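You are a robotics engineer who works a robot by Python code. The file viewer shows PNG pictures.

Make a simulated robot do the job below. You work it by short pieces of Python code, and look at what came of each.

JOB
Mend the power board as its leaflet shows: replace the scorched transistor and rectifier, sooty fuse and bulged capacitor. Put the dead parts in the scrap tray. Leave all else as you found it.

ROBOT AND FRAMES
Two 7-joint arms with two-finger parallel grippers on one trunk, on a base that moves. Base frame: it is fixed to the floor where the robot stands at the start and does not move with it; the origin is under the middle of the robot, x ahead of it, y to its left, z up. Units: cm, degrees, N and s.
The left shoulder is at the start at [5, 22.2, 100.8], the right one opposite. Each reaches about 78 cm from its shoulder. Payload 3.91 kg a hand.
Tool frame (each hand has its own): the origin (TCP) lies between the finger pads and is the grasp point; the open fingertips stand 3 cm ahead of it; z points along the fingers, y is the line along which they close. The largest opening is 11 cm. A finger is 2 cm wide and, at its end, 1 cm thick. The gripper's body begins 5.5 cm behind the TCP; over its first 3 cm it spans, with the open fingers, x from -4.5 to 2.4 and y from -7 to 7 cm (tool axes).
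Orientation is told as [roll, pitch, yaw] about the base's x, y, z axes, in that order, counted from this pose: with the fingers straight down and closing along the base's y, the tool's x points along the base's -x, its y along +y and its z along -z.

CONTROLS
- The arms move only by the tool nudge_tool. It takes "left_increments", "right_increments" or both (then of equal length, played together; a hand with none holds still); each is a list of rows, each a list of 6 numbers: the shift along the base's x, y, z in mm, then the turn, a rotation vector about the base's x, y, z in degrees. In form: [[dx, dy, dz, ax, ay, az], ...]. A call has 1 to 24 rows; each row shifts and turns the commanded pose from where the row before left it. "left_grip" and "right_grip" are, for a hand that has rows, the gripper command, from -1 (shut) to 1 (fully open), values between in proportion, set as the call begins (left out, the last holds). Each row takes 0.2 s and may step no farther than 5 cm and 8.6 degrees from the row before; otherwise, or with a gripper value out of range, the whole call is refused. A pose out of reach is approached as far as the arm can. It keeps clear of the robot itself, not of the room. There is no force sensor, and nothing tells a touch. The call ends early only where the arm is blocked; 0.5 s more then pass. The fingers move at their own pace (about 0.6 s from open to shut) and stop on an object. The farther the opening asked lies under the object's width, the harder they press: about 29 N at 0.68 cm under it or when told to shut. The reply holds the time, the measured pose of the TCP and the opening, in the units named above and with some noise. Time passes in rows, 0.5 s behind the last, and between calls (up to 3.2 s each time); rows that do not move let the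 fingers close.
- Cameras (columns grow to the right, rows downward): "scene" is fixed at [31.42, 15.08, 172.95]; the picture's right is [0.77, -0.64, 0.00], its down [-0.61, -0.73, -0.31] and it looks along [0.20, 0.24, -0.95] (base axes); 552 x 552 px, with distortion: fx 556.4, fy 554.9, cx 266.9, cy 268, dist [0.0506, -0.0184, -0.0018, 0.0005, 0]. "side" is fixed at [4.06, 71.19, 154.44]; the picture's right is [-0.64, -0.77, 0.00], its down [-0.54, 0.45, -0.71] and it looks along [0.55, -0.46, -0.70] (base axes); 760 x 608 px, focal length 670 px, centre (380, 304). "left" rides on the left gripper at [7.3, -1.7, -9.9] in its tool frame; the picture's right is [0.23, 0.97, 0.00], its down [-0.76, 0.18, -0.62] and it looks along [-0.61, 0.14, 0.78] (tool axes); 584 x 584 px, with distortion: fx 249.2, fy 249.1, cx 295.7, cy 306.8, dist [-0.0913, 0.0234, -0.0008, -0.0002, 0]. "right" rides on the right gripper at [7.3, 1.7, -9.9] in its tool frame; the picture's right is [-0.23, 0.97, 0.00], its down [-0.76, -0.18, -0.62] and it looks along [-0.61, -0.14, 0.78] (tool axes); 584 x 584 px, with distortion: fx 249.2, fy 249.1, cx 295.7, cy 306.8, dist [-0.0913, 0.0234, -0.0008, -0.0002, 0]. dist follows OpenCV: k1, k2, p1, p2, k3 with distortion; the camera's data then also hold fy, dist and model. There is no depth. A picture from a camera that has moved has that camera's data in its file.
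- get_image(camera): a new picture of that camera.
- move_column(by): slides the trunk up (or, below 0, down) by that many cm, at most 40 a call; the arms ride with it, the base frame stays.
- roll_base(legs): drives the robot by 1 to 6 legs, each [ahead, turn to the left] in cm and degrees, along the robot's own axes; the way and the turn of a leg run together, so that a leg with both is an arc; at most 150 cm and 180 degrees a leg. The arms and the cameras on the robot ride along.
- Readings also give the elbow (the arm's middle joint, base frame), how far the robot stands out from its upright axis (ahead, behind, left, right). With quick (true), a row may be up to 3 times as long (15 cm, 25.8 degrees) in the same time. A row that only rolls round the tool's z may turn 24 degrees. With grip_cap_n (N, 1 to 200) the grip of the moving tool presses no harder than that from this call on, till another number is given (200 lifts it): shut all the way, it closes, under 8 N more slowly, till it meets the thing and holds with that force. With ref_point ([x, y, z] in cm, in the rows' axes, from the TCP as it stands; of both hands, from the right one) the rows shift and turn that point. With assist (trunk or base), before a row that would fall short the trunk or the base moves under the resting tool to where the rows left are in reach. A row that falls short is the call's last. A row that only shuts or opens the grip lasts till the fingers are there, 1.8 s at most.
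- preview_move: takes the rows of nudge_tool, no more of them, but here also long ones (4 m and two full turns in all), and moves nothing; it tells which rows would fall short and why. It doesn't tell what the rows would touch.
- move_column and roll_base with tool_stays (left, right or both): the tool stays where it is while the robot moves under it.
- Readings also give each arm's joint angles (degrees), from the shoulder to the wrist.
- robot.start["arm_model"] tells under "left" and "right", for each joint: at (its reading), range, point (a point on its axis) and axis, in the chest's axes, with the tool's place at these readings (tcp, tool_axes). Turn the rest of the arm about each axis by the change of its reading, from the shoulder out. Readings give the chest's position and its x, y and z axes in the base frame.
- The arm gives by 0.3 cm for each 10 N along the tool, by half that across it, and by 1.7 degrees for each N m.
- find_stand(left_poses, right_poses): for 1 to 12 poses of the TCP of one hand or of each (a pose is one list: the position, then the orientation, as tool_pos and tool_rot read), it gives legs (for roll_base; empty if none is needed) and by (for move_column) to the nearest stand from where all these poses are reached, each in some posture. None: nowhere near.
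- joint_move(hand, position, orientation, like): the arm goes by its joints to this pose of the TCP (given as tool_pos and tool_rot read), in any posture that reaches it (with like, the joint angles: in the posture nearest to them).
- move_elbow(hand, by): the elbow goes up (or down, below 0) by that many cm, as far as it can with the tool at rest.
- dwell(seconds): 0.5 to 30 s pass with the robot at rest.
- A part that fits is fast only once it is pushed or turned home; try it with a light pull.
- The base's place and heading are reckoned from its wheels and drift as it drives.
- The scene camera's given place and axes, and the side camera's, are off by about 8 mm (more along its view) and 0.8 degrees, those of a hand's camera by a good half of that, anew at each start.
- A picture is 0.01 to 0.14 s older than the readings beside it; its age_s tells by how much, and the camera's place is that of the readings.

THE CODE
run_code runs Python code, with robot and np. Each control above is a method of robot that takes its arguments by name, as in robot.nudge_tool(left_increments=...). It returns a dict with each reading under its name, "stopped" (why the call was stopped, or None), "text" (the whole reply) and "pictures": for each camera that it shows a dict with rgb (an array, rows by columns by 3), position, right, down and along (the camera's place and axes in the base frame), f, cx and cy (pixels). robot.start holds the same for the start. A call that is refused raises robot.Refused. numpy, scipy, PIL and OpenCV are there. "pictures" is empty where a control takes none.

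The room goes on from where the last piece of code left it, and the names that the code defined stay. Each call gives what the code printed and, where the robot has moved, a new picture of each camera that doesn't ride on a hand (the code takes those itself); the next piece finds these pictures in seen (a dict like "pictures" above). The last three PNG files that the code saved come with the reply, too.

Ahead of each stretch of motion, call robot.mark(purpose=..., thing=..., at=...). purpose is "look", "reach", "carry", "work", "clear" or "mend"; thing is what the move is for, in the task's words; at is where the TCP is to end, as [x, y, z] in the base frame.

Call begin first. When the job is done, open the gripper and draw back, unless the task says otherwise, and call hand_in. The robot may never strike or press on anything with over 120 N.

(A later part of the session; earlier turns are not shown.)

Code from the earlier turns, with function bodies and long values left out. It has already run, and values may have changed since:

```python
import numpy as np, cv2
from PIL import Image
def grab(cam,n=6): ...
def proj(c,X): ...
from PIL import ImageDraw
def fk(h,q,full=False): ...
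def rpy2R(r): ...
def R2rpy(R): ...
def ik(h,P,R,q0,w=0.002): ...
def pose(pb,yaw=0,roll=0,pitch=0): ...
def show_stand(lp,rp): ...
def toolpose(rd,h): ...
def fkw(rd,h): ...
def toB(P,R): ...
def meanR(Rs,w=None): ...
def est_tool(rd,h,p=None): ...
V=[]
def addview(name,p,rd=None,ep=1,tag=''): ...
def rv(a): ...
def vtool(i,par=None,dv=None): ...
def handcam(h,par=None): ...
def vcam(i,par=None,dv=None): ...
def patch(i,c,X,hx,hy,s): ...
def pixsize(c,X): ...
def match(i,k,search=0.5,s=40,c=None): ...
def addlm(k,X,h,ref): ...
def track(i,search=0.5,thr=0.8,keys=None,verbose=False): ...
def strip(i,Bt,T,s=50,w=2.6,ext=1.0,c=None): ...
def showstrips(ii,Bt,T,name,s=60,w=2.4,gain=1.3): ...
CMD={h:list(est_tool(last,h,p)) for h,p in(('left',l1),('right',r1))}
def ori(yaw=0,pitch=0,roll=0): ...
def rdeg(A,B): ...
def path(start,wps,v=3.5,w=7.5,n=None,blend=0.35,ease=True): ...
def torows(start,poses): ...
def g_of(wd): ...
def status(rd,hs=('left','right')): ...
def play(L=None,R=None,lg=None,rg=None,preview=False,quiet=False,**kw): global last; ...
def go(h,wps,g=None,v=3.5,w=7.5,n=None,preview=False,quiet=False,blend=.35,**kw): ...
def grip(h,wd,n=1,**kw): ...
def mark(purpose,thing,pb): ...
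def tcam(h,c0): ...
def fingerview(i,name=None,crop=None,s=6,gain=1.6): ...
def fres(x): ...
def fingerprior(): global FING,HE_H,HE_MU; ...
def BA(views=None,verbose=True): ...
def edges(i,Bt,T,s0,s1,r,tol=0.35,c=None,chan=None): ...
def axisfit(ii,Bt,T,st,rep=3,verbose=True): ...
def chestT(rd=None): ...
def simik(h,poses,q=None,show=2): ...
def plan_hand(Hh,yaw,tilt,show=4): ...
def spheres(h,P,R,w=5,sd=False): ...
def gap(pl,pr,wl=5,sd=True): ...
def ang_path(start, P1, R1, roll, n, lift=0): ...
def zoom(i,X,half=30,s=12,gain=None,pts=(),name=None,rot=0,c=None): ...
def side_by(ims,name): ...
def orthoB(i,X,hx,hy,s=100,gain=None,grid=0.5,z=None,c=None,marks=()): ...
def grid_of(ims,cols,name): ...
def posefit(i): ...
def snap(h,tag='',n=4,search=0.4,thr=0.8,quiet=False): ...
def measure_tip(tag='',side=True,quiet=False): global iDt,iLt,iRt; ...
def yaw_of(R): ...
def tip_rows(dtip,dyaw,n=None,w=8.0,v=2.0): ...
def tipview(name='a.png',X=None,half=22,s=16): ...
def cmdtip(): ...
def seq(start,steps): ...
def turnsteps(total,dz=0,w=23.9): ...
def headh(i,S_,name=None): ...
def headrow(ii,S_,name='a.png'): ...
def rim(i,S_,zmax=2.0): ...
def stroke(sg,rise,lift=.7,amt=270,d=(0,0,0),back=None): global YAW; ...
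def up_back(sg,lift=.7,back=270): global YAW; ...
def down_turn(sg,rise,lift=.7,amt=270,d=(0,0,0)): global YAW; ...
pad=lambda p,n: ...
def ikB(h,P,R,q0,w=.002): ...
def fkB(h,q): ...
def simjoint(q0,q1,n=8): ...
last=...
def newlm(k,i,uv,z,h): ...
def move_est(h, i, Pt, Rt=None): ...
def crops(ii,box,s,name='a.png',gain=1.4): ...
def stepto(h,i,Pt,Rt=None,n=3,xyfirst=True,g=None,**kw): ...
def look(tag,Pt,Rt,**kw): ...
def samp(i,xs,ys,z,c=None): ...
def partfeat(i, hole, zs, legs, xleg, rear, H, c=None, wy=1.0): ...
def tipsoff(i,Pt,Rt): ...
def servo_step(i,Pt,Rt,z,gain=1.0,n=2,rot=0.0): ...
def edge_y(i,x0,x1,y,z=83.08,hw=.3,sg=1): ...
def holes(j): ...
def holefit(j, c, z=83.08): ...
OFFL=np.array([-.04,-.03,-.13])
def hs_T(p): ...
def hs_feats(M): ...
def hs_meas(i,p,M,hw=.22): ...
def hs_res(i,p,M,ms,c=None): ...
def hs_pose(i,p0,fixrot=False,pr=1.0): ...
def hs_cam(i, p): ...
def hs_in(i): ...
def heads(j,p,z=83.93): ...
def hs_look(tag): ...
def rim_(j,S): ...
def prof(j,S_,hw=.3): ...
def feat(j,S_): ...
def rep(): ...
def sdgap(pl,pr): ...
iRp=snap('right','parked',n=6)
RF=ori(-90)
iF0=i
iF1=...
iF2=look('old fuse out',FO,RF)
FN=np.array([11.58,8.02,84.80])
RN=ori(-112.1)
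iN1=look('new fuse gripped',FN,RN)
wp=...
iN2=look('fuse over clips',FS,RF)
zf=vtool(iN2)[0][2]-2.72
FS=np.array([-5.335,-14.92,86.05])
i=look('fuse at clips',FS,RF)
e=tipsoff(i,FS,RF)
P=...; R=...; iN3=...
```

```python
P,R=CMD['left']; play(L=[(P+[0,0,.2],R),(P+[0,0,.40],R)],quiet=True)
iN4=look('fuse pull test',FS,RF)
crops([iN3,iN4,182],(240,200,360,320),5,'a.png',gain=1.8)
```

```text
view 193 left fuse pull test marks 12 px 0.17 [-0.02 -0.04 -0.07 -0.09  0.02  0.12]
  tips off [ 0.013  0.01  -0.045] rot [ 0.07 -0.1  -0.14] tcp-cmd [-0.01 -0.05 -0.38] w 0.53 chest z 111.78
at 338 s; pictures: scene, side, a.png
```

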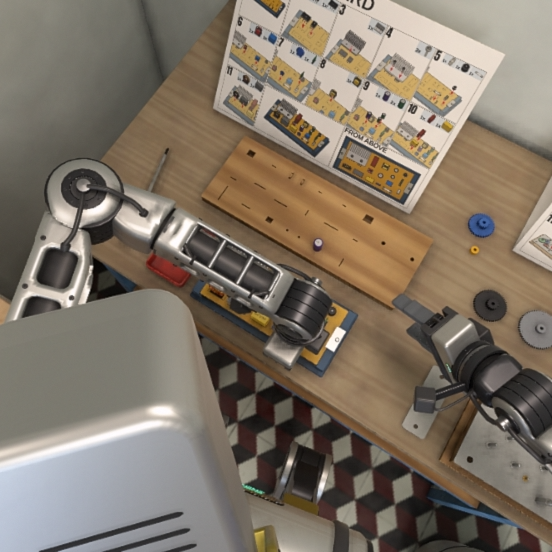

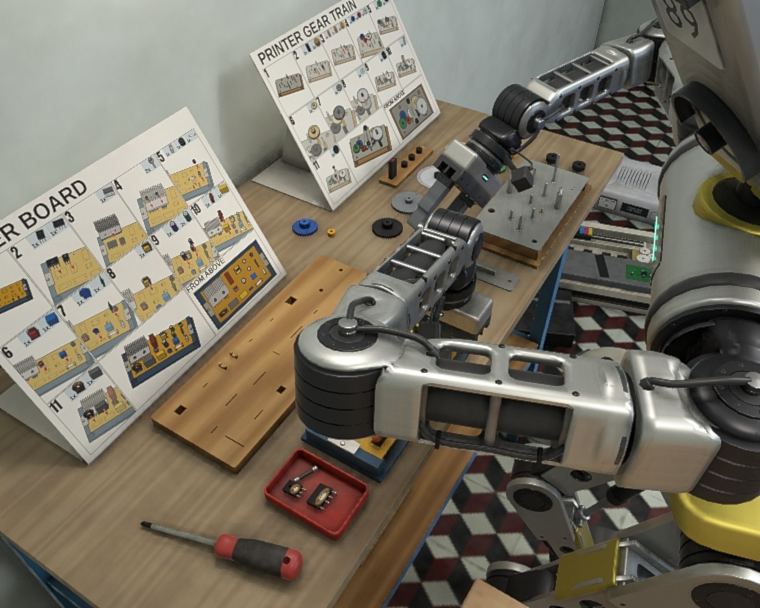

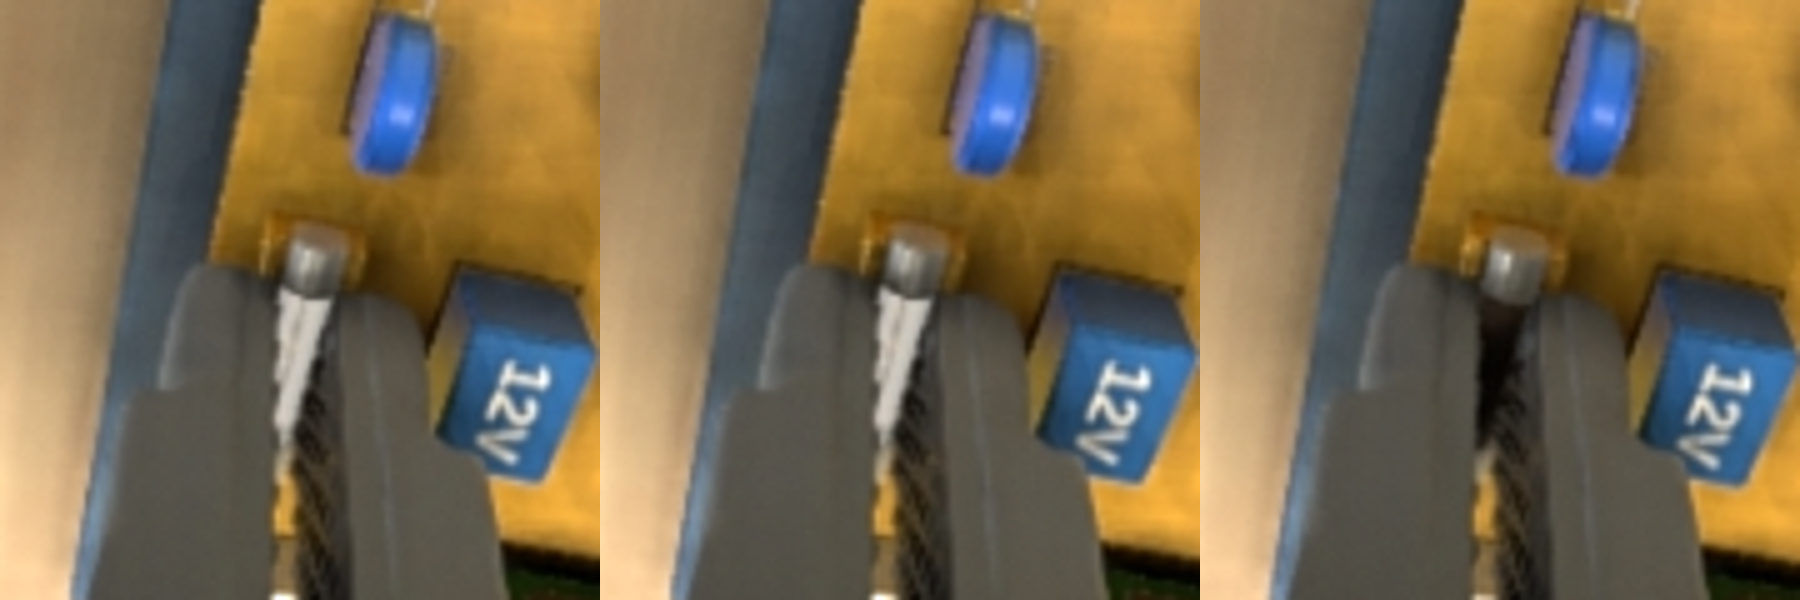

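```python
mark('clear','new fuse',CMD['left'][0]+[0,0,3])
grip('left',0.98,quiet=True)
iN5=look('fuse released',FS,RF)
crops([iN4,iN5,180],(240,200,360,320),5,'a.png',gain=1.8)
XC=np.array([11.3,-9.75,84.2])
cand=[]
for j,v in enumerate(V):
    if v['cam'] in('left','right') and v['ep']==1:
        c=vcam(j); q=(XC-c['C'])@c['R']
        if q[2]>0:
            u=proj(c,XC)[0]
            if 15<u[0]<570 and 15<u[1]<340: cand.append((round(float(np.linalg.norm(q)),1),j,v['cam'],c['C'].round(0).tolist(),u.round(0).tolist()))
for c_ in sorted(cand)[:24]: print(c_)
```

```text
view 194 left fuse released marks 11 px 0.12 [ 0.01 -0.12 -0.12 -0.05  0.01  0.01]
  tips off [0.04  0.013 0.06 ] rot [ 0.02 -0.08 -0.12] tcp-cmd [ 0.02 -0.05 -0.28] w 1.01 chest z 111.8
(13.6, 101, 'left', [9.0, -2.0, 95.0], [73.0, 131.0])
(13.7, 99, 'left', [9.0, -2.0, 95.0], [73.0, 130.0])
(13.7, 100, 'left', [9.0, -2.0, 95.0], [72.0, 131.0])
(14.4, 98, 'left', [9.0, -2.0, 96.0], [93.0, 135.0])
(14.6, 102, 'left', [9.0, -2.0, 96.0], [96.0, 132.0])
(16.7, 132, 'left', [1.0, -15.0, 96.0], [436.0, 210.0])
(17.3, 81, 'left', [6.0, -24.0, 93.0], [569.0, 254.0])
(17.6, 79, 'left', [6.0, -24.0, 94.0], [566.0, 235.0])
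(18.2, 130, 'left', [6.0, -23.0, 95.0], [551.0, 227.0])
(18.4, 86, 'left', [6.0, -24.0, 95.0], [548.0, 224.0])
(18.4, 127, 'left', [6.0, -24.0, 95.0], [548.0, 230.0])
(20.0, 75, 'left', [-2.0, -8.0, 99.0], [251.0, 219.0])
(23.0, 138, 'left', [-9.0, -3.0, 94.0], [183.0, 315.0])
(23.1, 73, 'left', [-9.0, -3.0, 94.0], [184.0, 314.0])
(23.1, 135, 'left', [-9.0, -3.0, 94.0], [186.0, 309.0])
(23.1, 137, 'left', [-9.0, -3.0, 94.0], [183.0, 313.0])
(23.2, 136, 'left', [-9.0, -3.0, 94.0], [185.0, 311.0])
(23.4, 74, 'left', [-9.0, -3.0, 95.0], [186.0, 306.0])
(23.6, 134, 'left', [-9.0, -3.0, 95.0], [188.0, 301.0])
(23.8, 133, 'left', [-9.0, -3.0, 96.0], [188.0, 298.0])
(24.0, 139, 'left', [-9.0, -3.0, 96.0], [191.0, 294.0])
(24.2, 72, 'left', [-9.0, -3.0, 96.0], [192.0, 293.0])
(26.5, 155, 'right', [7.0, -7.0, 110.0], [300.0, 25.0])
(26.6, 153, 'right', [7.0, -7.0, 110.0], [301.0, 24.0])
at 338 s; pictures: scene, side, a.png
```

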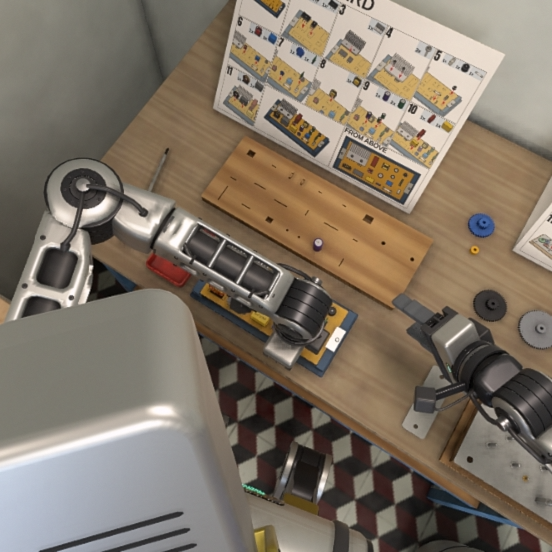

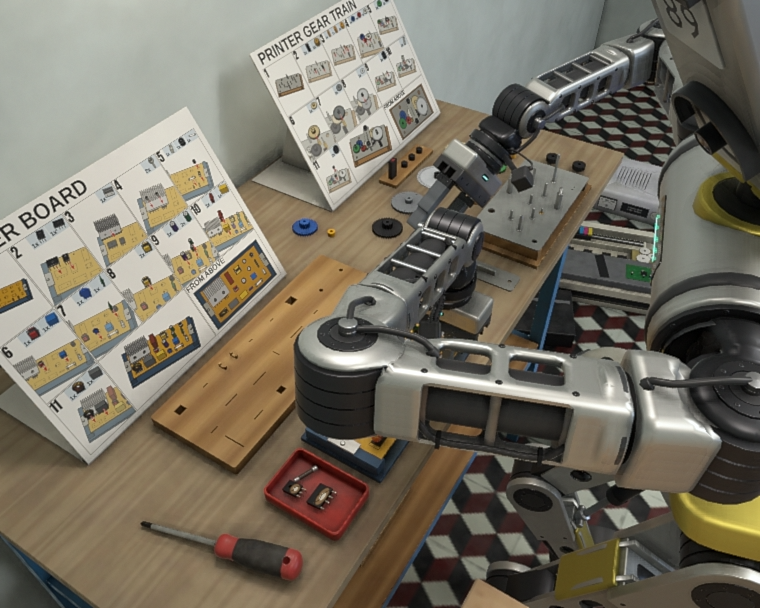

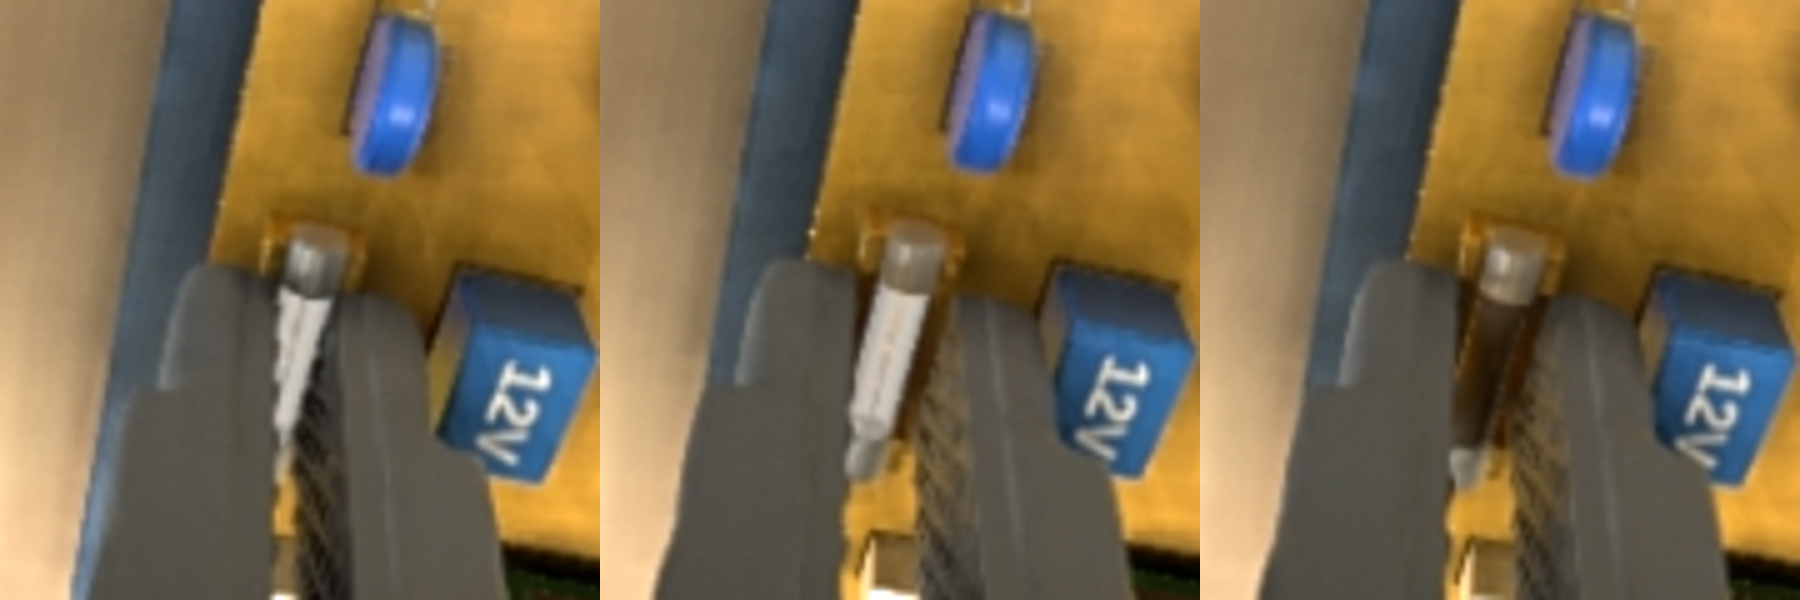

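```python
XO=np.array([-1.88,-10.86,85.08])
grid_of([orthoB(j,XC,2.0,2.2,s=90,z=84.22,grid=.5) for j in(101,98,75,155,iRp,170)]+[orthoB(j,XO,2.0,2.2,s=90,z=85.08,grid=.5) for j in(90,120,iF0,155,iRp,170)],3,'a.png')
def unwrap(j,c0,r,z0,z1):
    th=np.radians(np.arange(-90,270,1.)); zs=np.linspace(z1,z0,60); c=vcam(j)
    X=np.stack([c0[0]+r*np.cos(th)[None]+0*zs[:,None],c0[1]+r*np.sin(th)[None]+0*zs[:,None],zs[:,None]+0*th[None]],-1)
    uv=proj(c,X.reshape(-1,3)).reshape(60,-1,2).astype(np.float32); a=cv2.remap(np.asarray(c['rgb'],np.float32),uv[...,0],uv[...,1],cv2.INTER_CUBIC)
    vis=(np.cos(th)*(c['C'][0]-c0[0]-r*np.cos(th))+np.sin(th)*(c['C'][1]-c0[1]-r*np.sin(th)))>0; a=a*vis[None,:,None]*1.8
    im=Image.fromarray(np.clip(a,0,255).astype(np.uint8)).resize((1080,90)); d=ImageDraw.Draw(im)
    for t in range(-90,270,15): d.text(((t+90)*3,2),str(t),fill=(0,255,255)); d.line([(t+90)*3,14,(t+90)*3,20],fill=(0,255,255))
    d.text((4,70),str(j),fill=(255,0,255)); return im
grid_of([unwrap(j,[11.3,-9.75],.79,82,84.1) for j in(101,98,187,170,185)]+[unwrap(j,XO,.79,82.8,84.9) for j in(90,120,iF0,iN2,185)],1,'b.png')
```

```text
at 338 s; pictures: a.png, b.png
```

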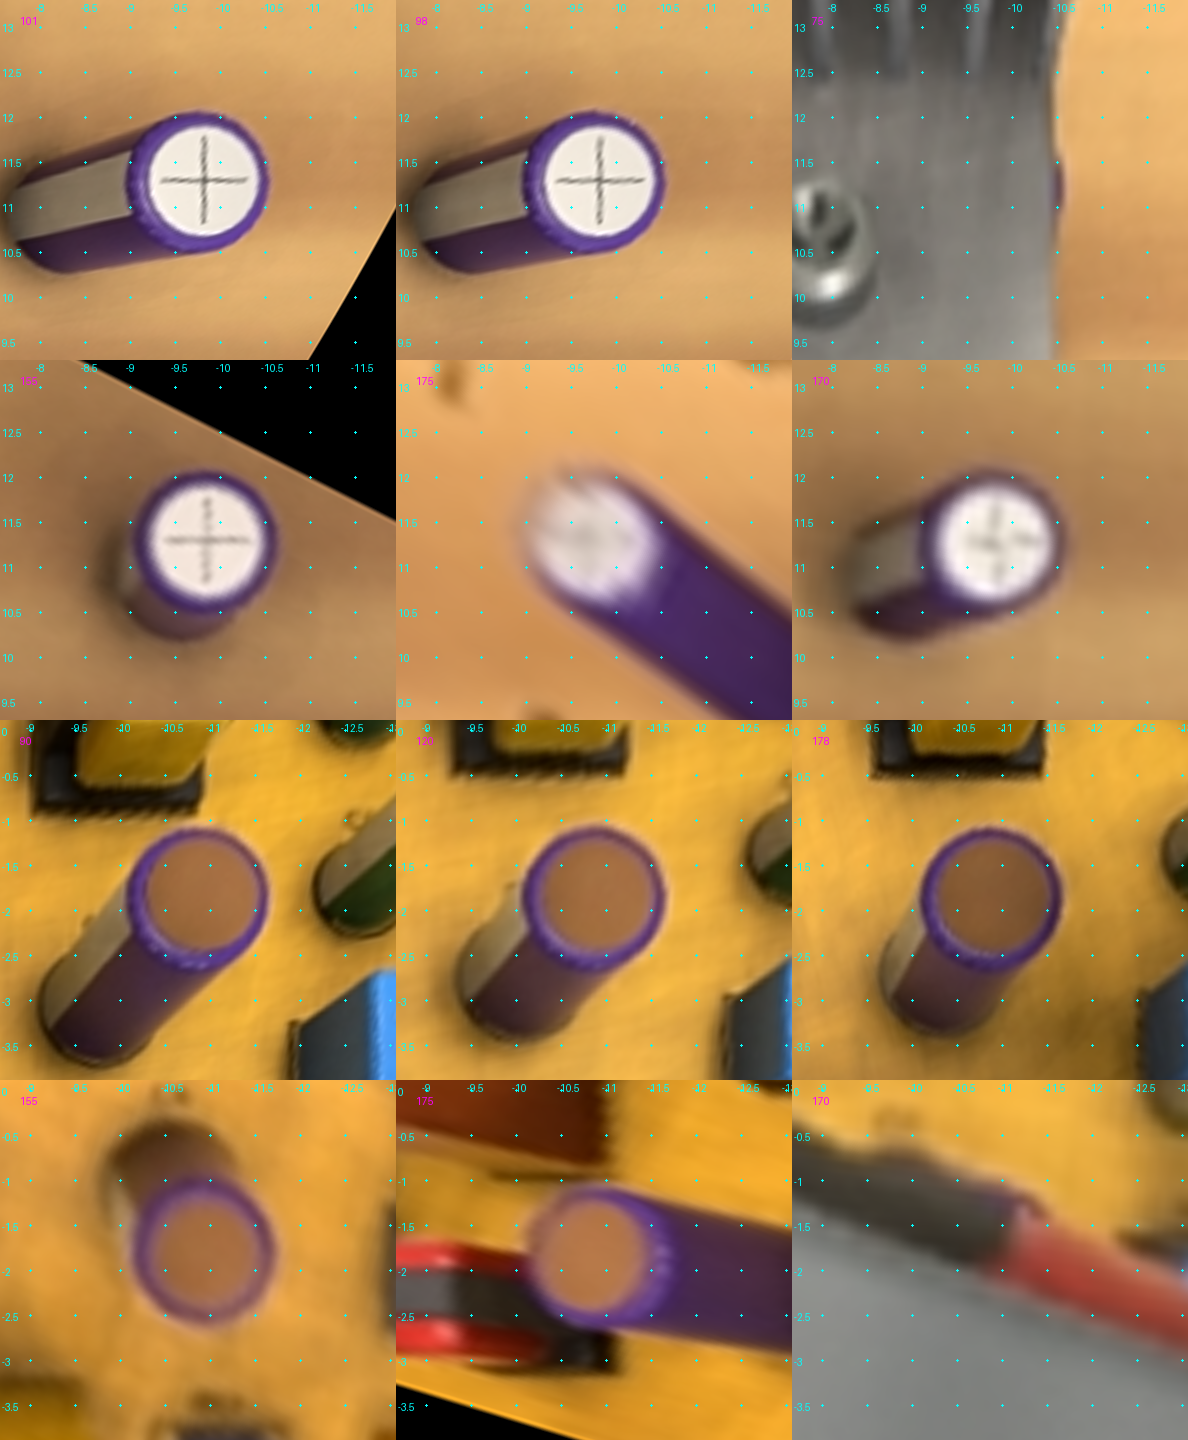

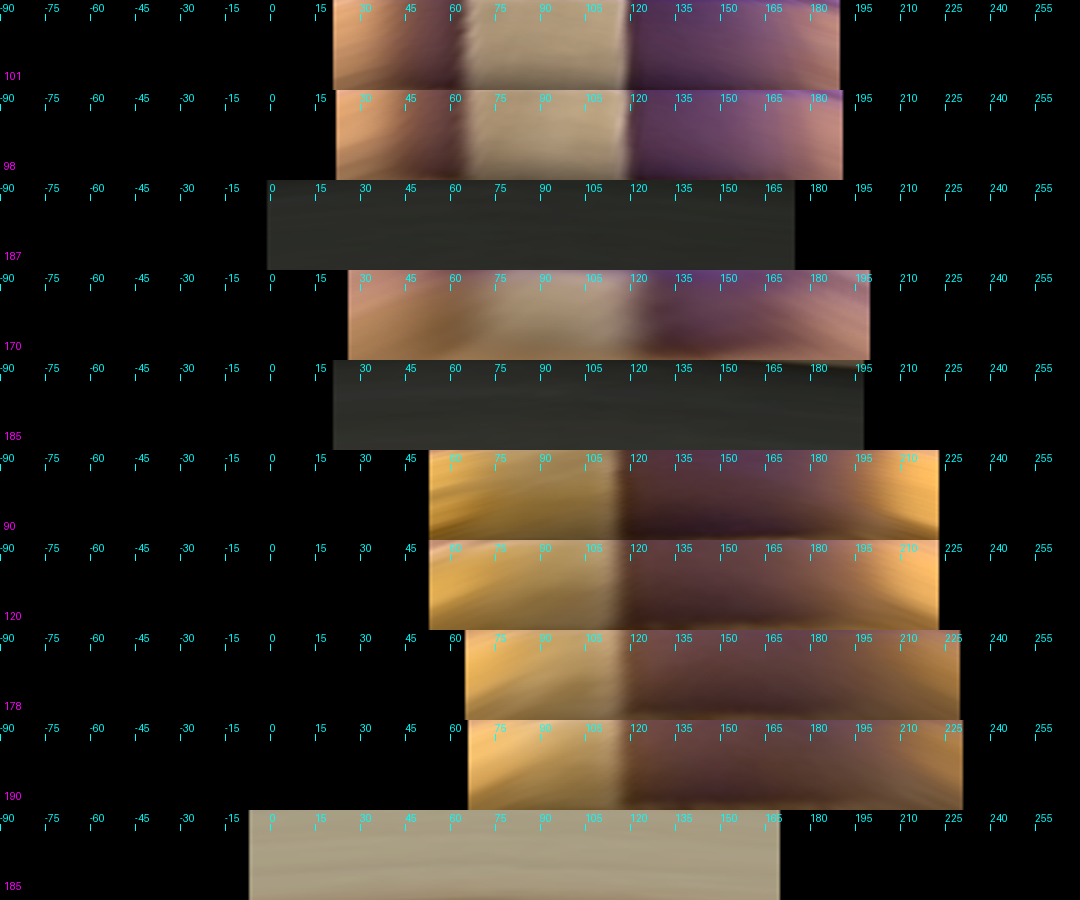

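```python
CO=np.array([-1.87,-10.85,86.6])
P,R=CMD['left']
play(L=[(P+[0,0,.5],R),(P+[0,0,1.6],R)],quiet=True)
iN6=snap('left','fuse left')
mark('reach','bulged capacitor',CO)
go('left',[(P+[.3,.3,3.3],RF),(CO+[-.3,-.3,2.9],RF),(CO+[0,0,1.9]-OFFL,RF)],g=2.1,v=1.8)
iC0=look('over old cap',CO,RF)
crops([iC0],(180,130,440,380),3,'a.png',gain=1.4)
grid_of([orthoB(j,np.array([-5.2,-14.9,83.3]),1.2,2.4,s=135,z=83.33,grid=.25,gain=2) for j in(iF0,iN6,iC0,144)],2,'b.png')
```

```text
view 195 left fuse left marks 14 px 0.21 [ 0.05 -0.08 -0.04 -0.09 -0.02 -0.04]
left B [ -1.94 -10.88  88.58] err [-0.11 -0.06 -0.05] [ 0.1 -0.  -0.2] w 2.12 q [92.7, 19.5, -100.8, 107.8, 89.3, -79.8, -14.5] elb [-11.  16. 113.]
t 340.5 chest [16.47, 9.87, 111.8] stopped None
view 196 left over old cap marks 20 px 0.25 [ 0.03  0.    0.01 -0.03  0.05 -0.06]
  tips off [-0.036 -0.044  1.929] rot [ 0.13 -0.01 -0.23] tcp-cmd [-0.08 -0.08 -0.1 ] w 2.12 chest z 111.8
at 341 s; pictures: scene, side, a.png, b.png
```

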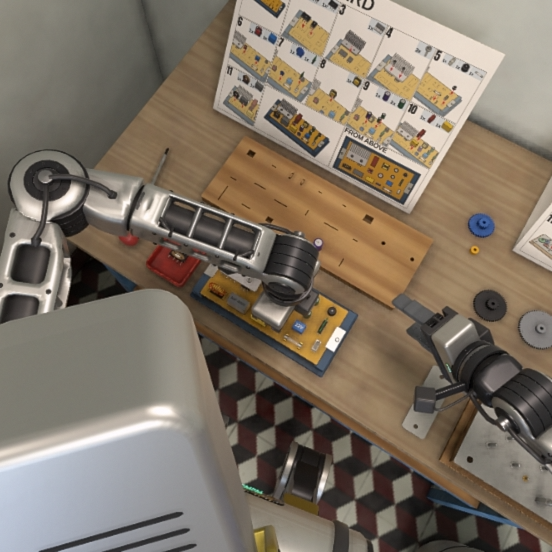

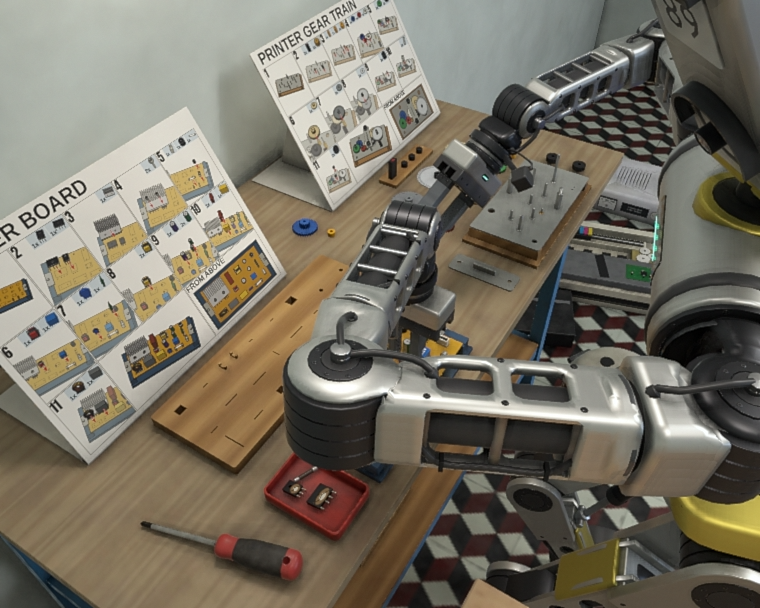

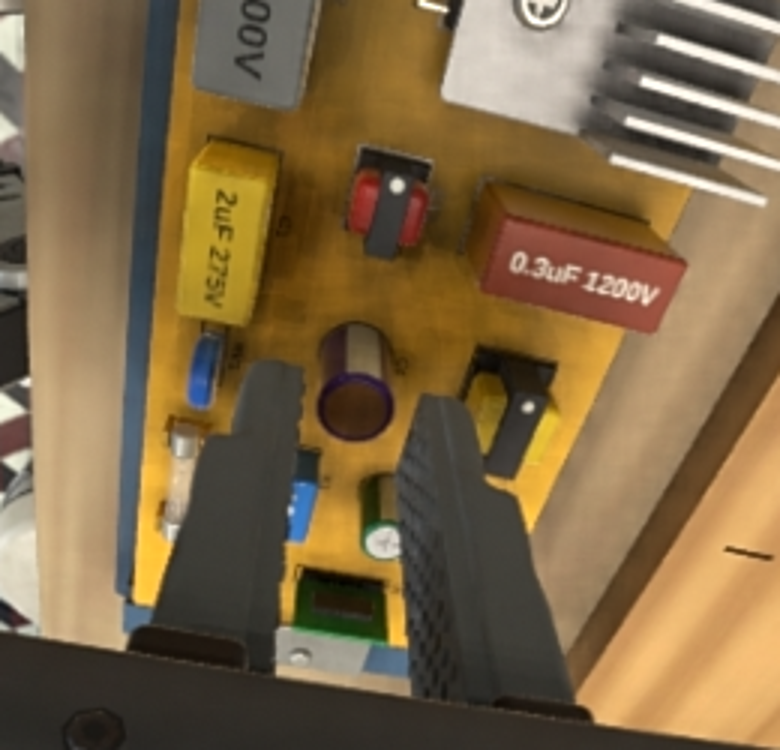

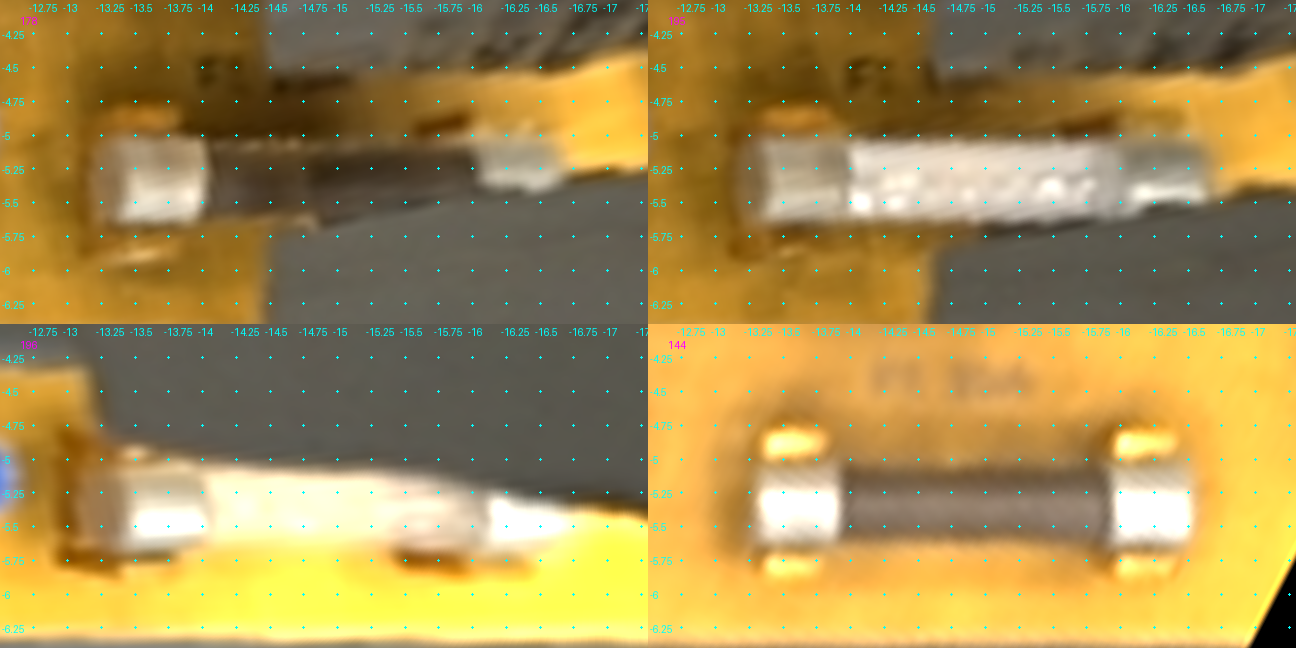

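```python
servo_step(iC0,CO,RF,0.0,gain=.6,n=3)
i=look('old cap down',CO,RF); e=tipsoff(i,CO,RF)
if np.hypot(e[0],e[1])<.15 and abs(e[2])<.25:
    grip('left',0.7,quiet=True); iC1=look('old cap gripped',CO,RF)
    P,R=CMD['left']; mark('carry','bulged capacitor',[-5.3,10,85])
    play(L=[(P+[0,0,.2],R)],quiet=True); iC2=look('old cap tug',CO,RF)
    play(L=[(P+[0,0,z],R) for z in(.5,.9,1.5,2.3,3.2)],quiet=True); iC3=look('old cap out',CO,RF)
    crops([iC1,iC2,iC3],(240,190,360,330),5,'a.png',gain=1.8)
    iRc=snap('right','old cap out',n=8); zoom(iRc,np.array([-1.87,-10.85,85]),50,8,name='b.png')
```

```text
view 197 left old cap down marks 17 px 0.23 [ 0.05 -0.06 -0.08 -0.01  0.06 -0.04]
  tips off [ 0.004 -0.012  0.005] rot [ 0.16 -0.11 -0.18] tcp-cmd [-0.06 -0.08 -0.1 ] w 2.12 chest z 111.8
view 198 left old cap gripped marks 16 px 0.22 [ 0.07 -0.05 -0.05 -0.01  0.04 -0.05]
  tips off [ 0.02  -0.008  0.013] rot [ 0.14  0.02 -0.17] tcp-cmd [-0.04 -0.07 -0.09] w 1.46 chest z 111.8
view 199 left old cap tug marks 16 px 0.2 [-0.04 -0.03 -0.06 -0.03  0.02 -0.03]
  tips off [-0.005 -0.023  0.211] rot [ 0.11 -0.04 -0.2 ] tcp-cmd [-0.07 -0.09 -0.09] w 1.46 chest z 111.8
view 200 left old cap out marks 21 px 0.19 [ 0.04 -0.07  0.04 -0.01  0.03  0.01]
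  tips off [0.006 0.067 3.271] rot [ 0.12 -0.05 -0.18] tcp-cmd [-0.06  0.01 -0.03] w 1.46 chest z 112.01
view 201 right old cap out marks 23 px 0.21 [-0.05 -0.03  0.05  0.02 -0.05  0.03]
at 344 s; pictures: scene, side, a.png, b.png
```

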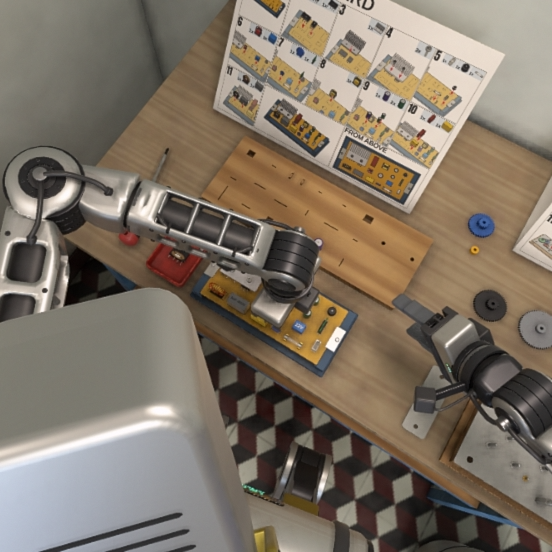

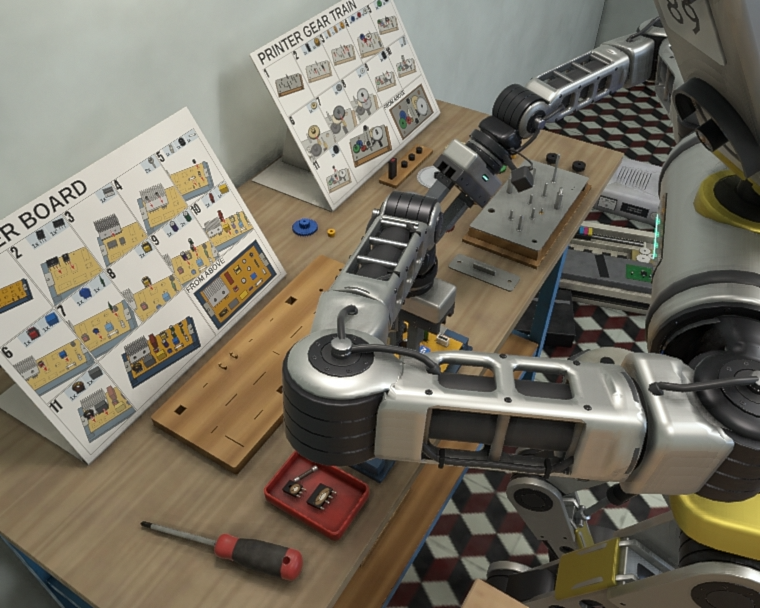

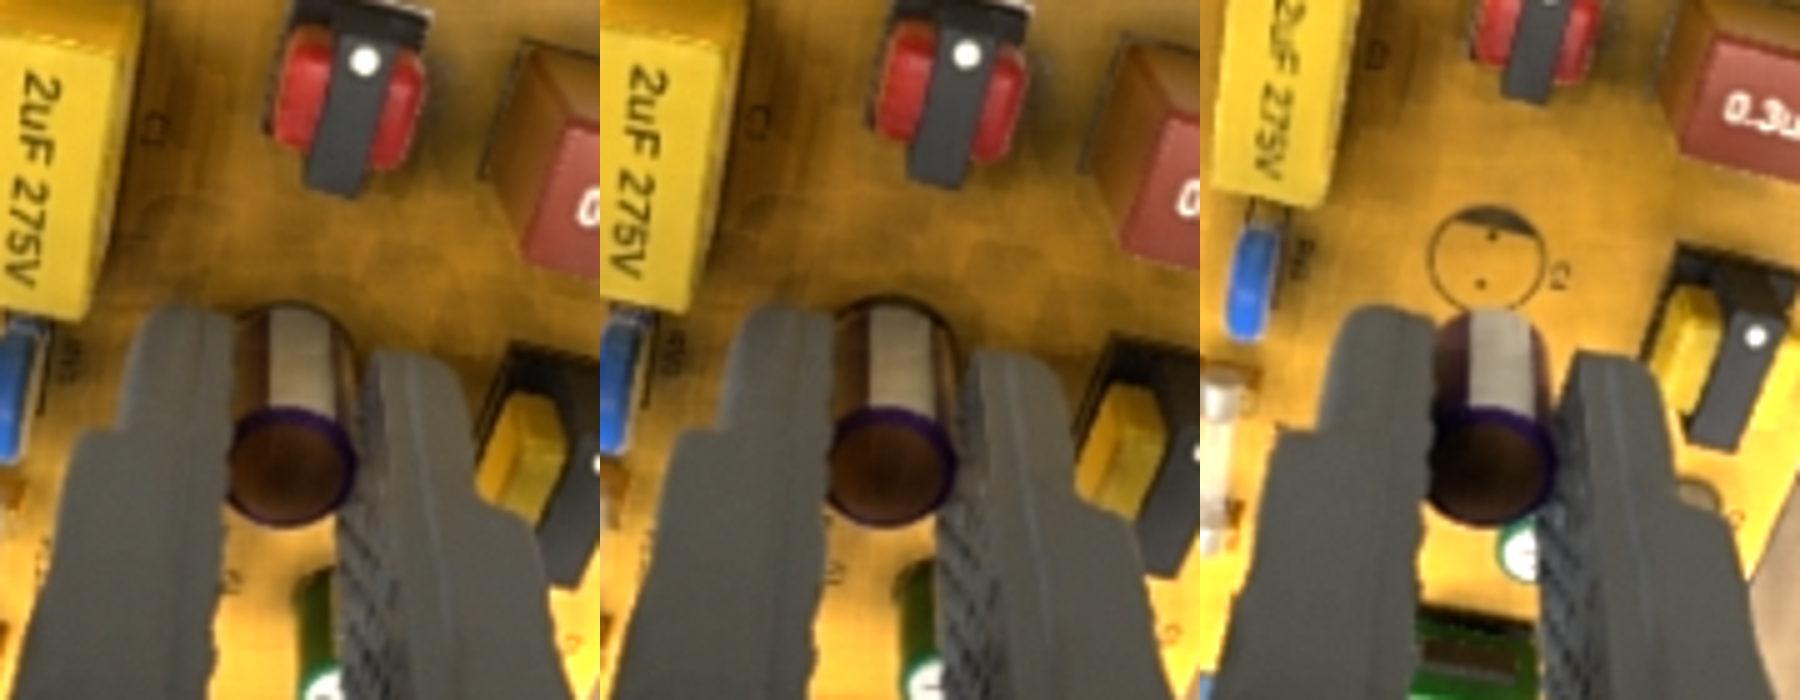

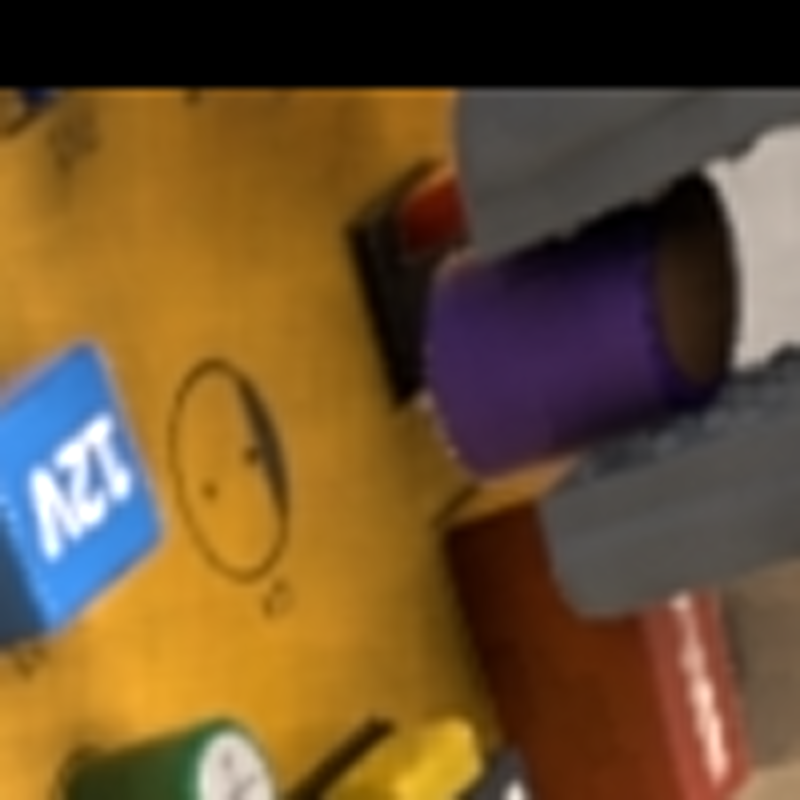

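```python
def blob(j,c,z=82.62,r=.13):
    xs=np.arange(c[0]-.25,c[0]+.25,.005); ys=np.arange(c[1]-.25,c[1]+.25,.005); a=samp(j,xs,ys,z)[...,0]; Xg,Yg=np.meshgrid(xs,ys,indexing='ij'); c=np.array(c,float)
    for it in range(4):
        m=np.hypot(Xg-c[0],Yg-c[1])<r; w=np.clip(np.percentile(a[m],75)-a,0,None)*m; c=np.array([(w*Xg).sum(),(w*Yg).sum()])/w.sum()
    return c.round(3)
for j in(iC3,iRc): print(j,blob(j,(-1.87,-10.48)),blob(j,(-1.87,-11.22)),vcam(j)['C'].round(1))
Pc=vtool(iC3)[0]; dz=Pc[2]-vtool(iC1)[0][2]; print(dz)
grid_of([orthoB(j,np.array([-1.87,-10.85,82.62]),1.1,1.1,s=250,z=82.62,grid=.2) for j in(iC3,iRc)]+[orthoB(iC1,np.array([-1.87,-10.85,82.62]),1.1,1.1,s=250,z=85.12,grid=.2,gain=3)],3,'a.png')
zoom(iRc,np.array([-1.87,-10.85,82.62+dz]),16,26,name='b.png',pts=[np.array([-1.865,-11.16,82.62+dz-k]) for k in(0,.2,.4,.6,.8,1.0)])
```

```text
200 [ -1.857 -10.33 ] [ -1.858 -11.273] [-3.5 -3.5 99.7]
201 [ -1.839 -10.315] [ -1.867 -11.266] [ -5.8 -32.1 102.2]
3.258408699727525
at 344 s; pictures: a.png, b.png
```

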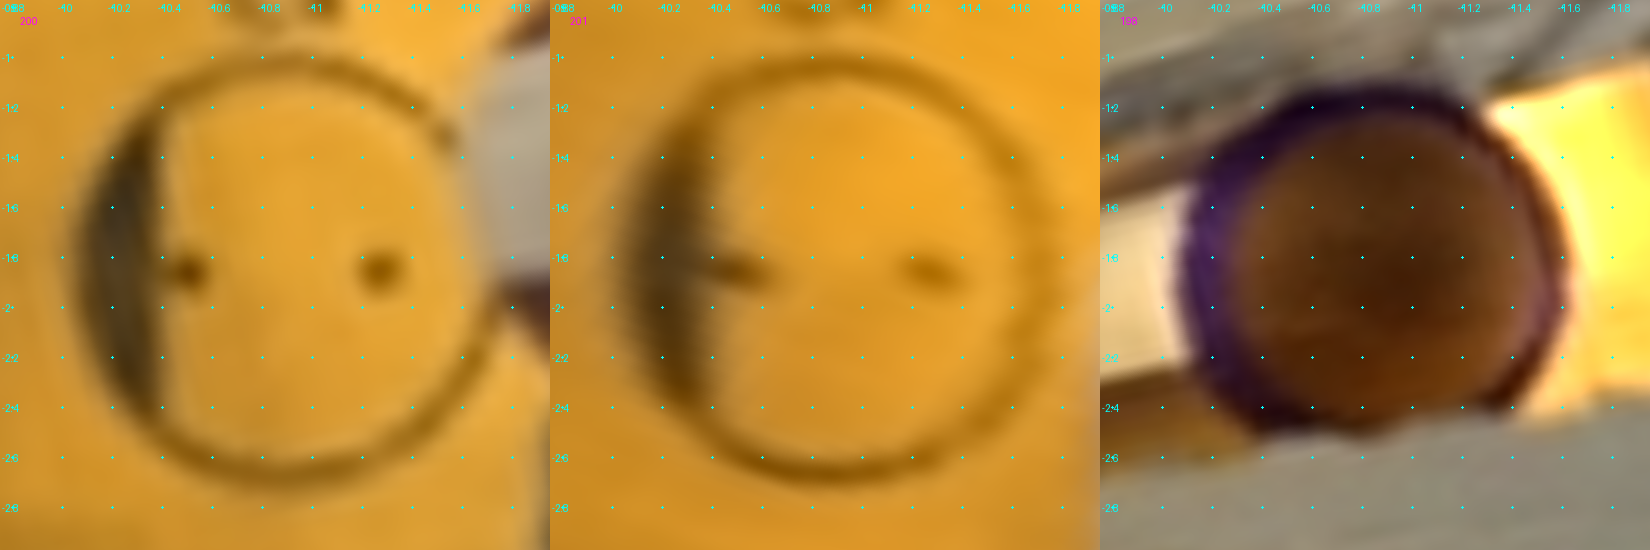

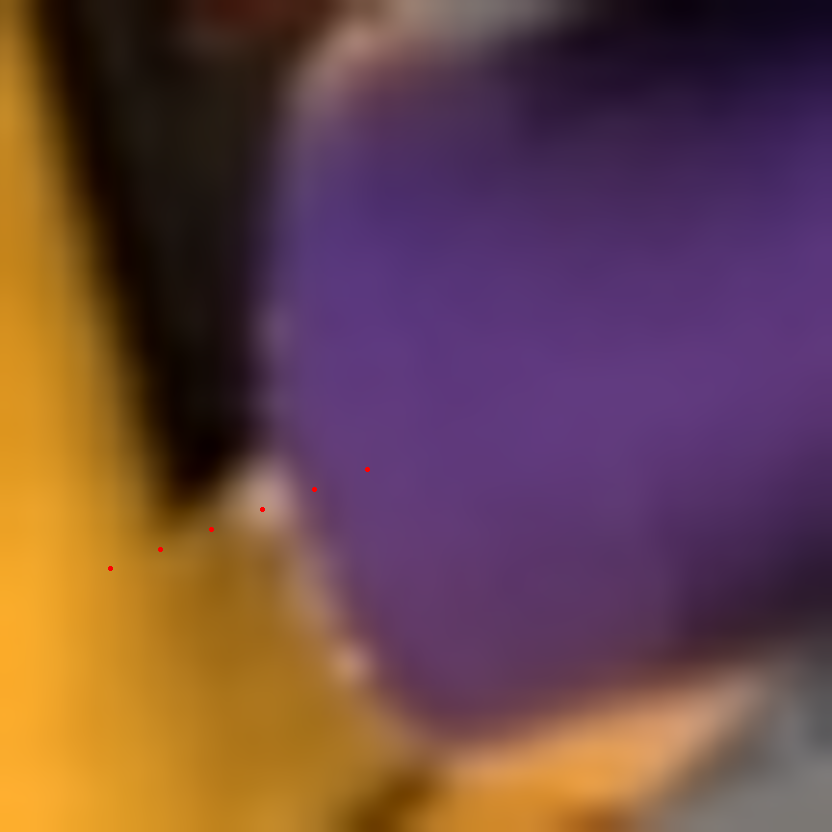

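```python
RC=rv([-5,0,0])@ori(0); CT=np.array([-5.3,9.2,80.35])-RC@[0,0,4.5]; print(CT)
P,R=CMD['left']
wp=[(P+[0,1.5,1.5],ori(-83)),(np.array([-4.6,7.5,91.3]),ori(-22)),(CT+[0,0,4.2],rv([-4,0,0])@ori(-3)),(CT+[0,0,1.6]-OFFL,RC)]
p=path((P,R),wp,v=3,w=8.0); print(len(p),[round(gap(q,CMD['right'],2),1) for q in p][:6]); simik('left',p,show=4)
play(L=p)
i=look('cap over tray',CT,RC)
servo_step(i,CT,RC,0.0,gain=.6,n=2)
i=look('cap in tray',CT,RC)
crops([i],(180,130,440,380),3,'a.png',gain=1.6)
```

```text
[-5.3         9.59220084 84.83287614]
13 [11.3, 13.1, 15.1, 17.2, 19.3, 21.0]
0 [ 95.  21. -99. 109.  92. -81. -12.] 0.0 elb [-11.  17. 114.]
4 [  97.   38. -101.  116.   92.  -82.   11.] 0.0 elb [-17.  24. 114.]
8 [  98.   54. -103.  119.   91.  -82.   29.] 0.0 elb [-23.  28. 114.]
12 [  92.   60. -105.  117.   88.  -74.   44.] 0.0 elb [-26.  30. 112.]
left B [-5.25  9.55 86.35] err [ 0.01 -0.07 -0.22] [ 0.1  0.2 -0.1] w 1.46 q [91.9, 59.8, -105.7, 117.2, 88.1, -73.8, 44.6] elb [-26.  30. 112.]
t 347.0 chest [16.47, 9.82, 111.87] stopped None
view 202 left cap over tray marks 12 px 0.25 [ 0.02 -0.04  0.02  0.05 -0.01  0.04]
  tips off [ 0.025 -0.075  1.478] rot [0.16 0.24 0.03] tcp-cmd [-0.   -0.11 -0.25] w 1.46 chest z 111.87
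view 203 left cap in tray marks 11 px 0.38 [-0.06  0.09  0.    0.08 -0.12 -0.03]
  tips off [-0.101 -0.076  0.149] rot [ 0.21  0.25 -0.11] tcp-cmd [-0.11 -0.16 -0.1 ] w 1.46 chest z 111.87
at 348 s; pictures: scene, side, a.png
```

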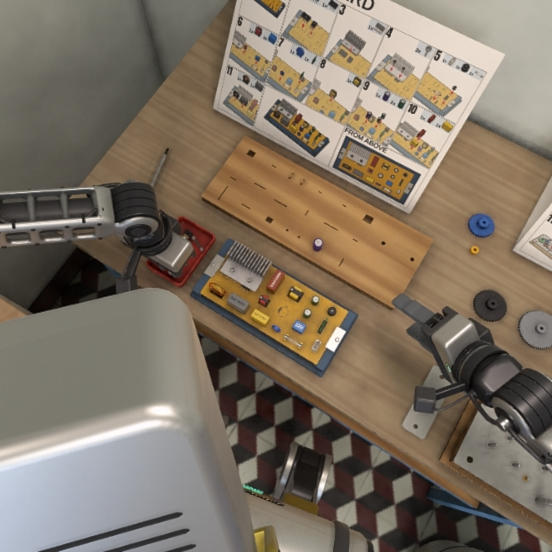

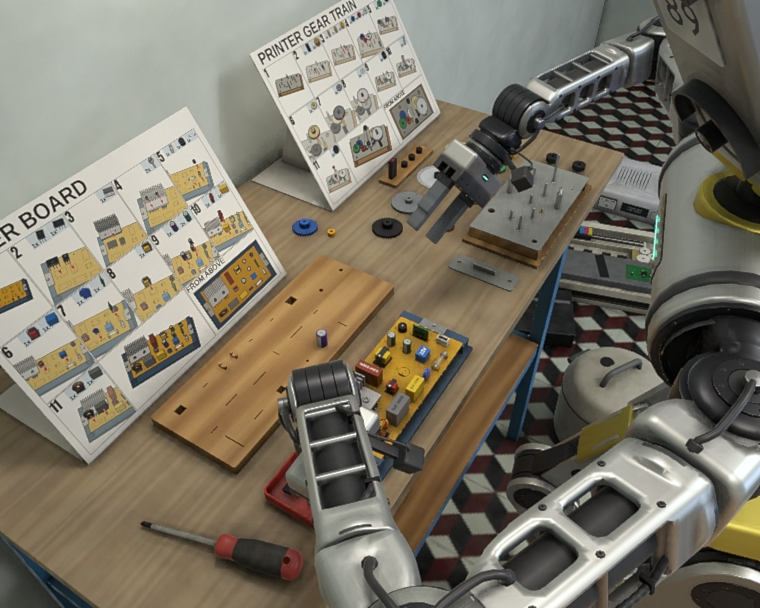

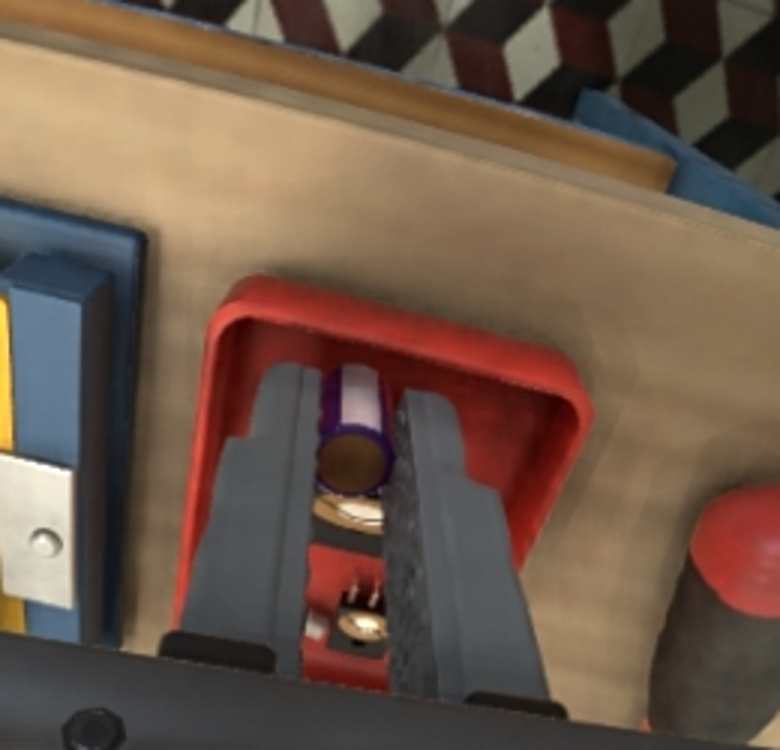

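```python
CN=np.array([11.29,-9.80,85.745]); R0_=ori(0)
P,R=CMD['left']; mark('clear','bulged capacitor',P+[0,0,3])
play(L=[(P+[0,0,-.12],R),(P+[0,0,-.12],R),(P+[0,.1,1.0],R),(P+[0,.2,2.8],R)],lg=2.3,quiet=True)
i=addview('left',grab('left',3),last,1,'cap dropped')
mark('reach','new capacitor',CN)
go('left',[(P+[1.2,-1,5.3],rv([-3,0,0])@R0_),(CN+[-1.2,1.4,4.6],R0_),(CN+[0,0,3.2],R0_),(CN+[0,0,2.0]-OFFL,R0_)],v=3.3)
iC4=look('over new cap',CN,R0_)
crops([i,iC4],(180,130,440,380),3,'a.png',gain=1.4)
orthoB(iC4,XC,1.3,1.3,s=250,z=84.26,grid=.2).save('b.png')
```

```text
left B [11.39 -9.79 87.69] err [ 0.06 -0.02 -0.19] [-0.3  0.1  0. ] w 2.28 q [90.5, 7.9, -100.9, 70.1, 94.4, -79.9, 49.4] elb [ -8.  11. 111.]
t 351.6 chest [16.52, 9.8, 111.61] stopped None
view 205 left over new cap marks 19 px 0.17 [-0.   -0.02 -0.04  0.05  0.01 -0.06]
  tips off [ 0.07  -0.043  1.882] rot [-0.21  0.13 -0.02] tcp-cmd [ 0.04 -0.06 -0.25] w 2.28 chest z 111.61
at 352 s; pictures: scene, side, a.png, b.png
```

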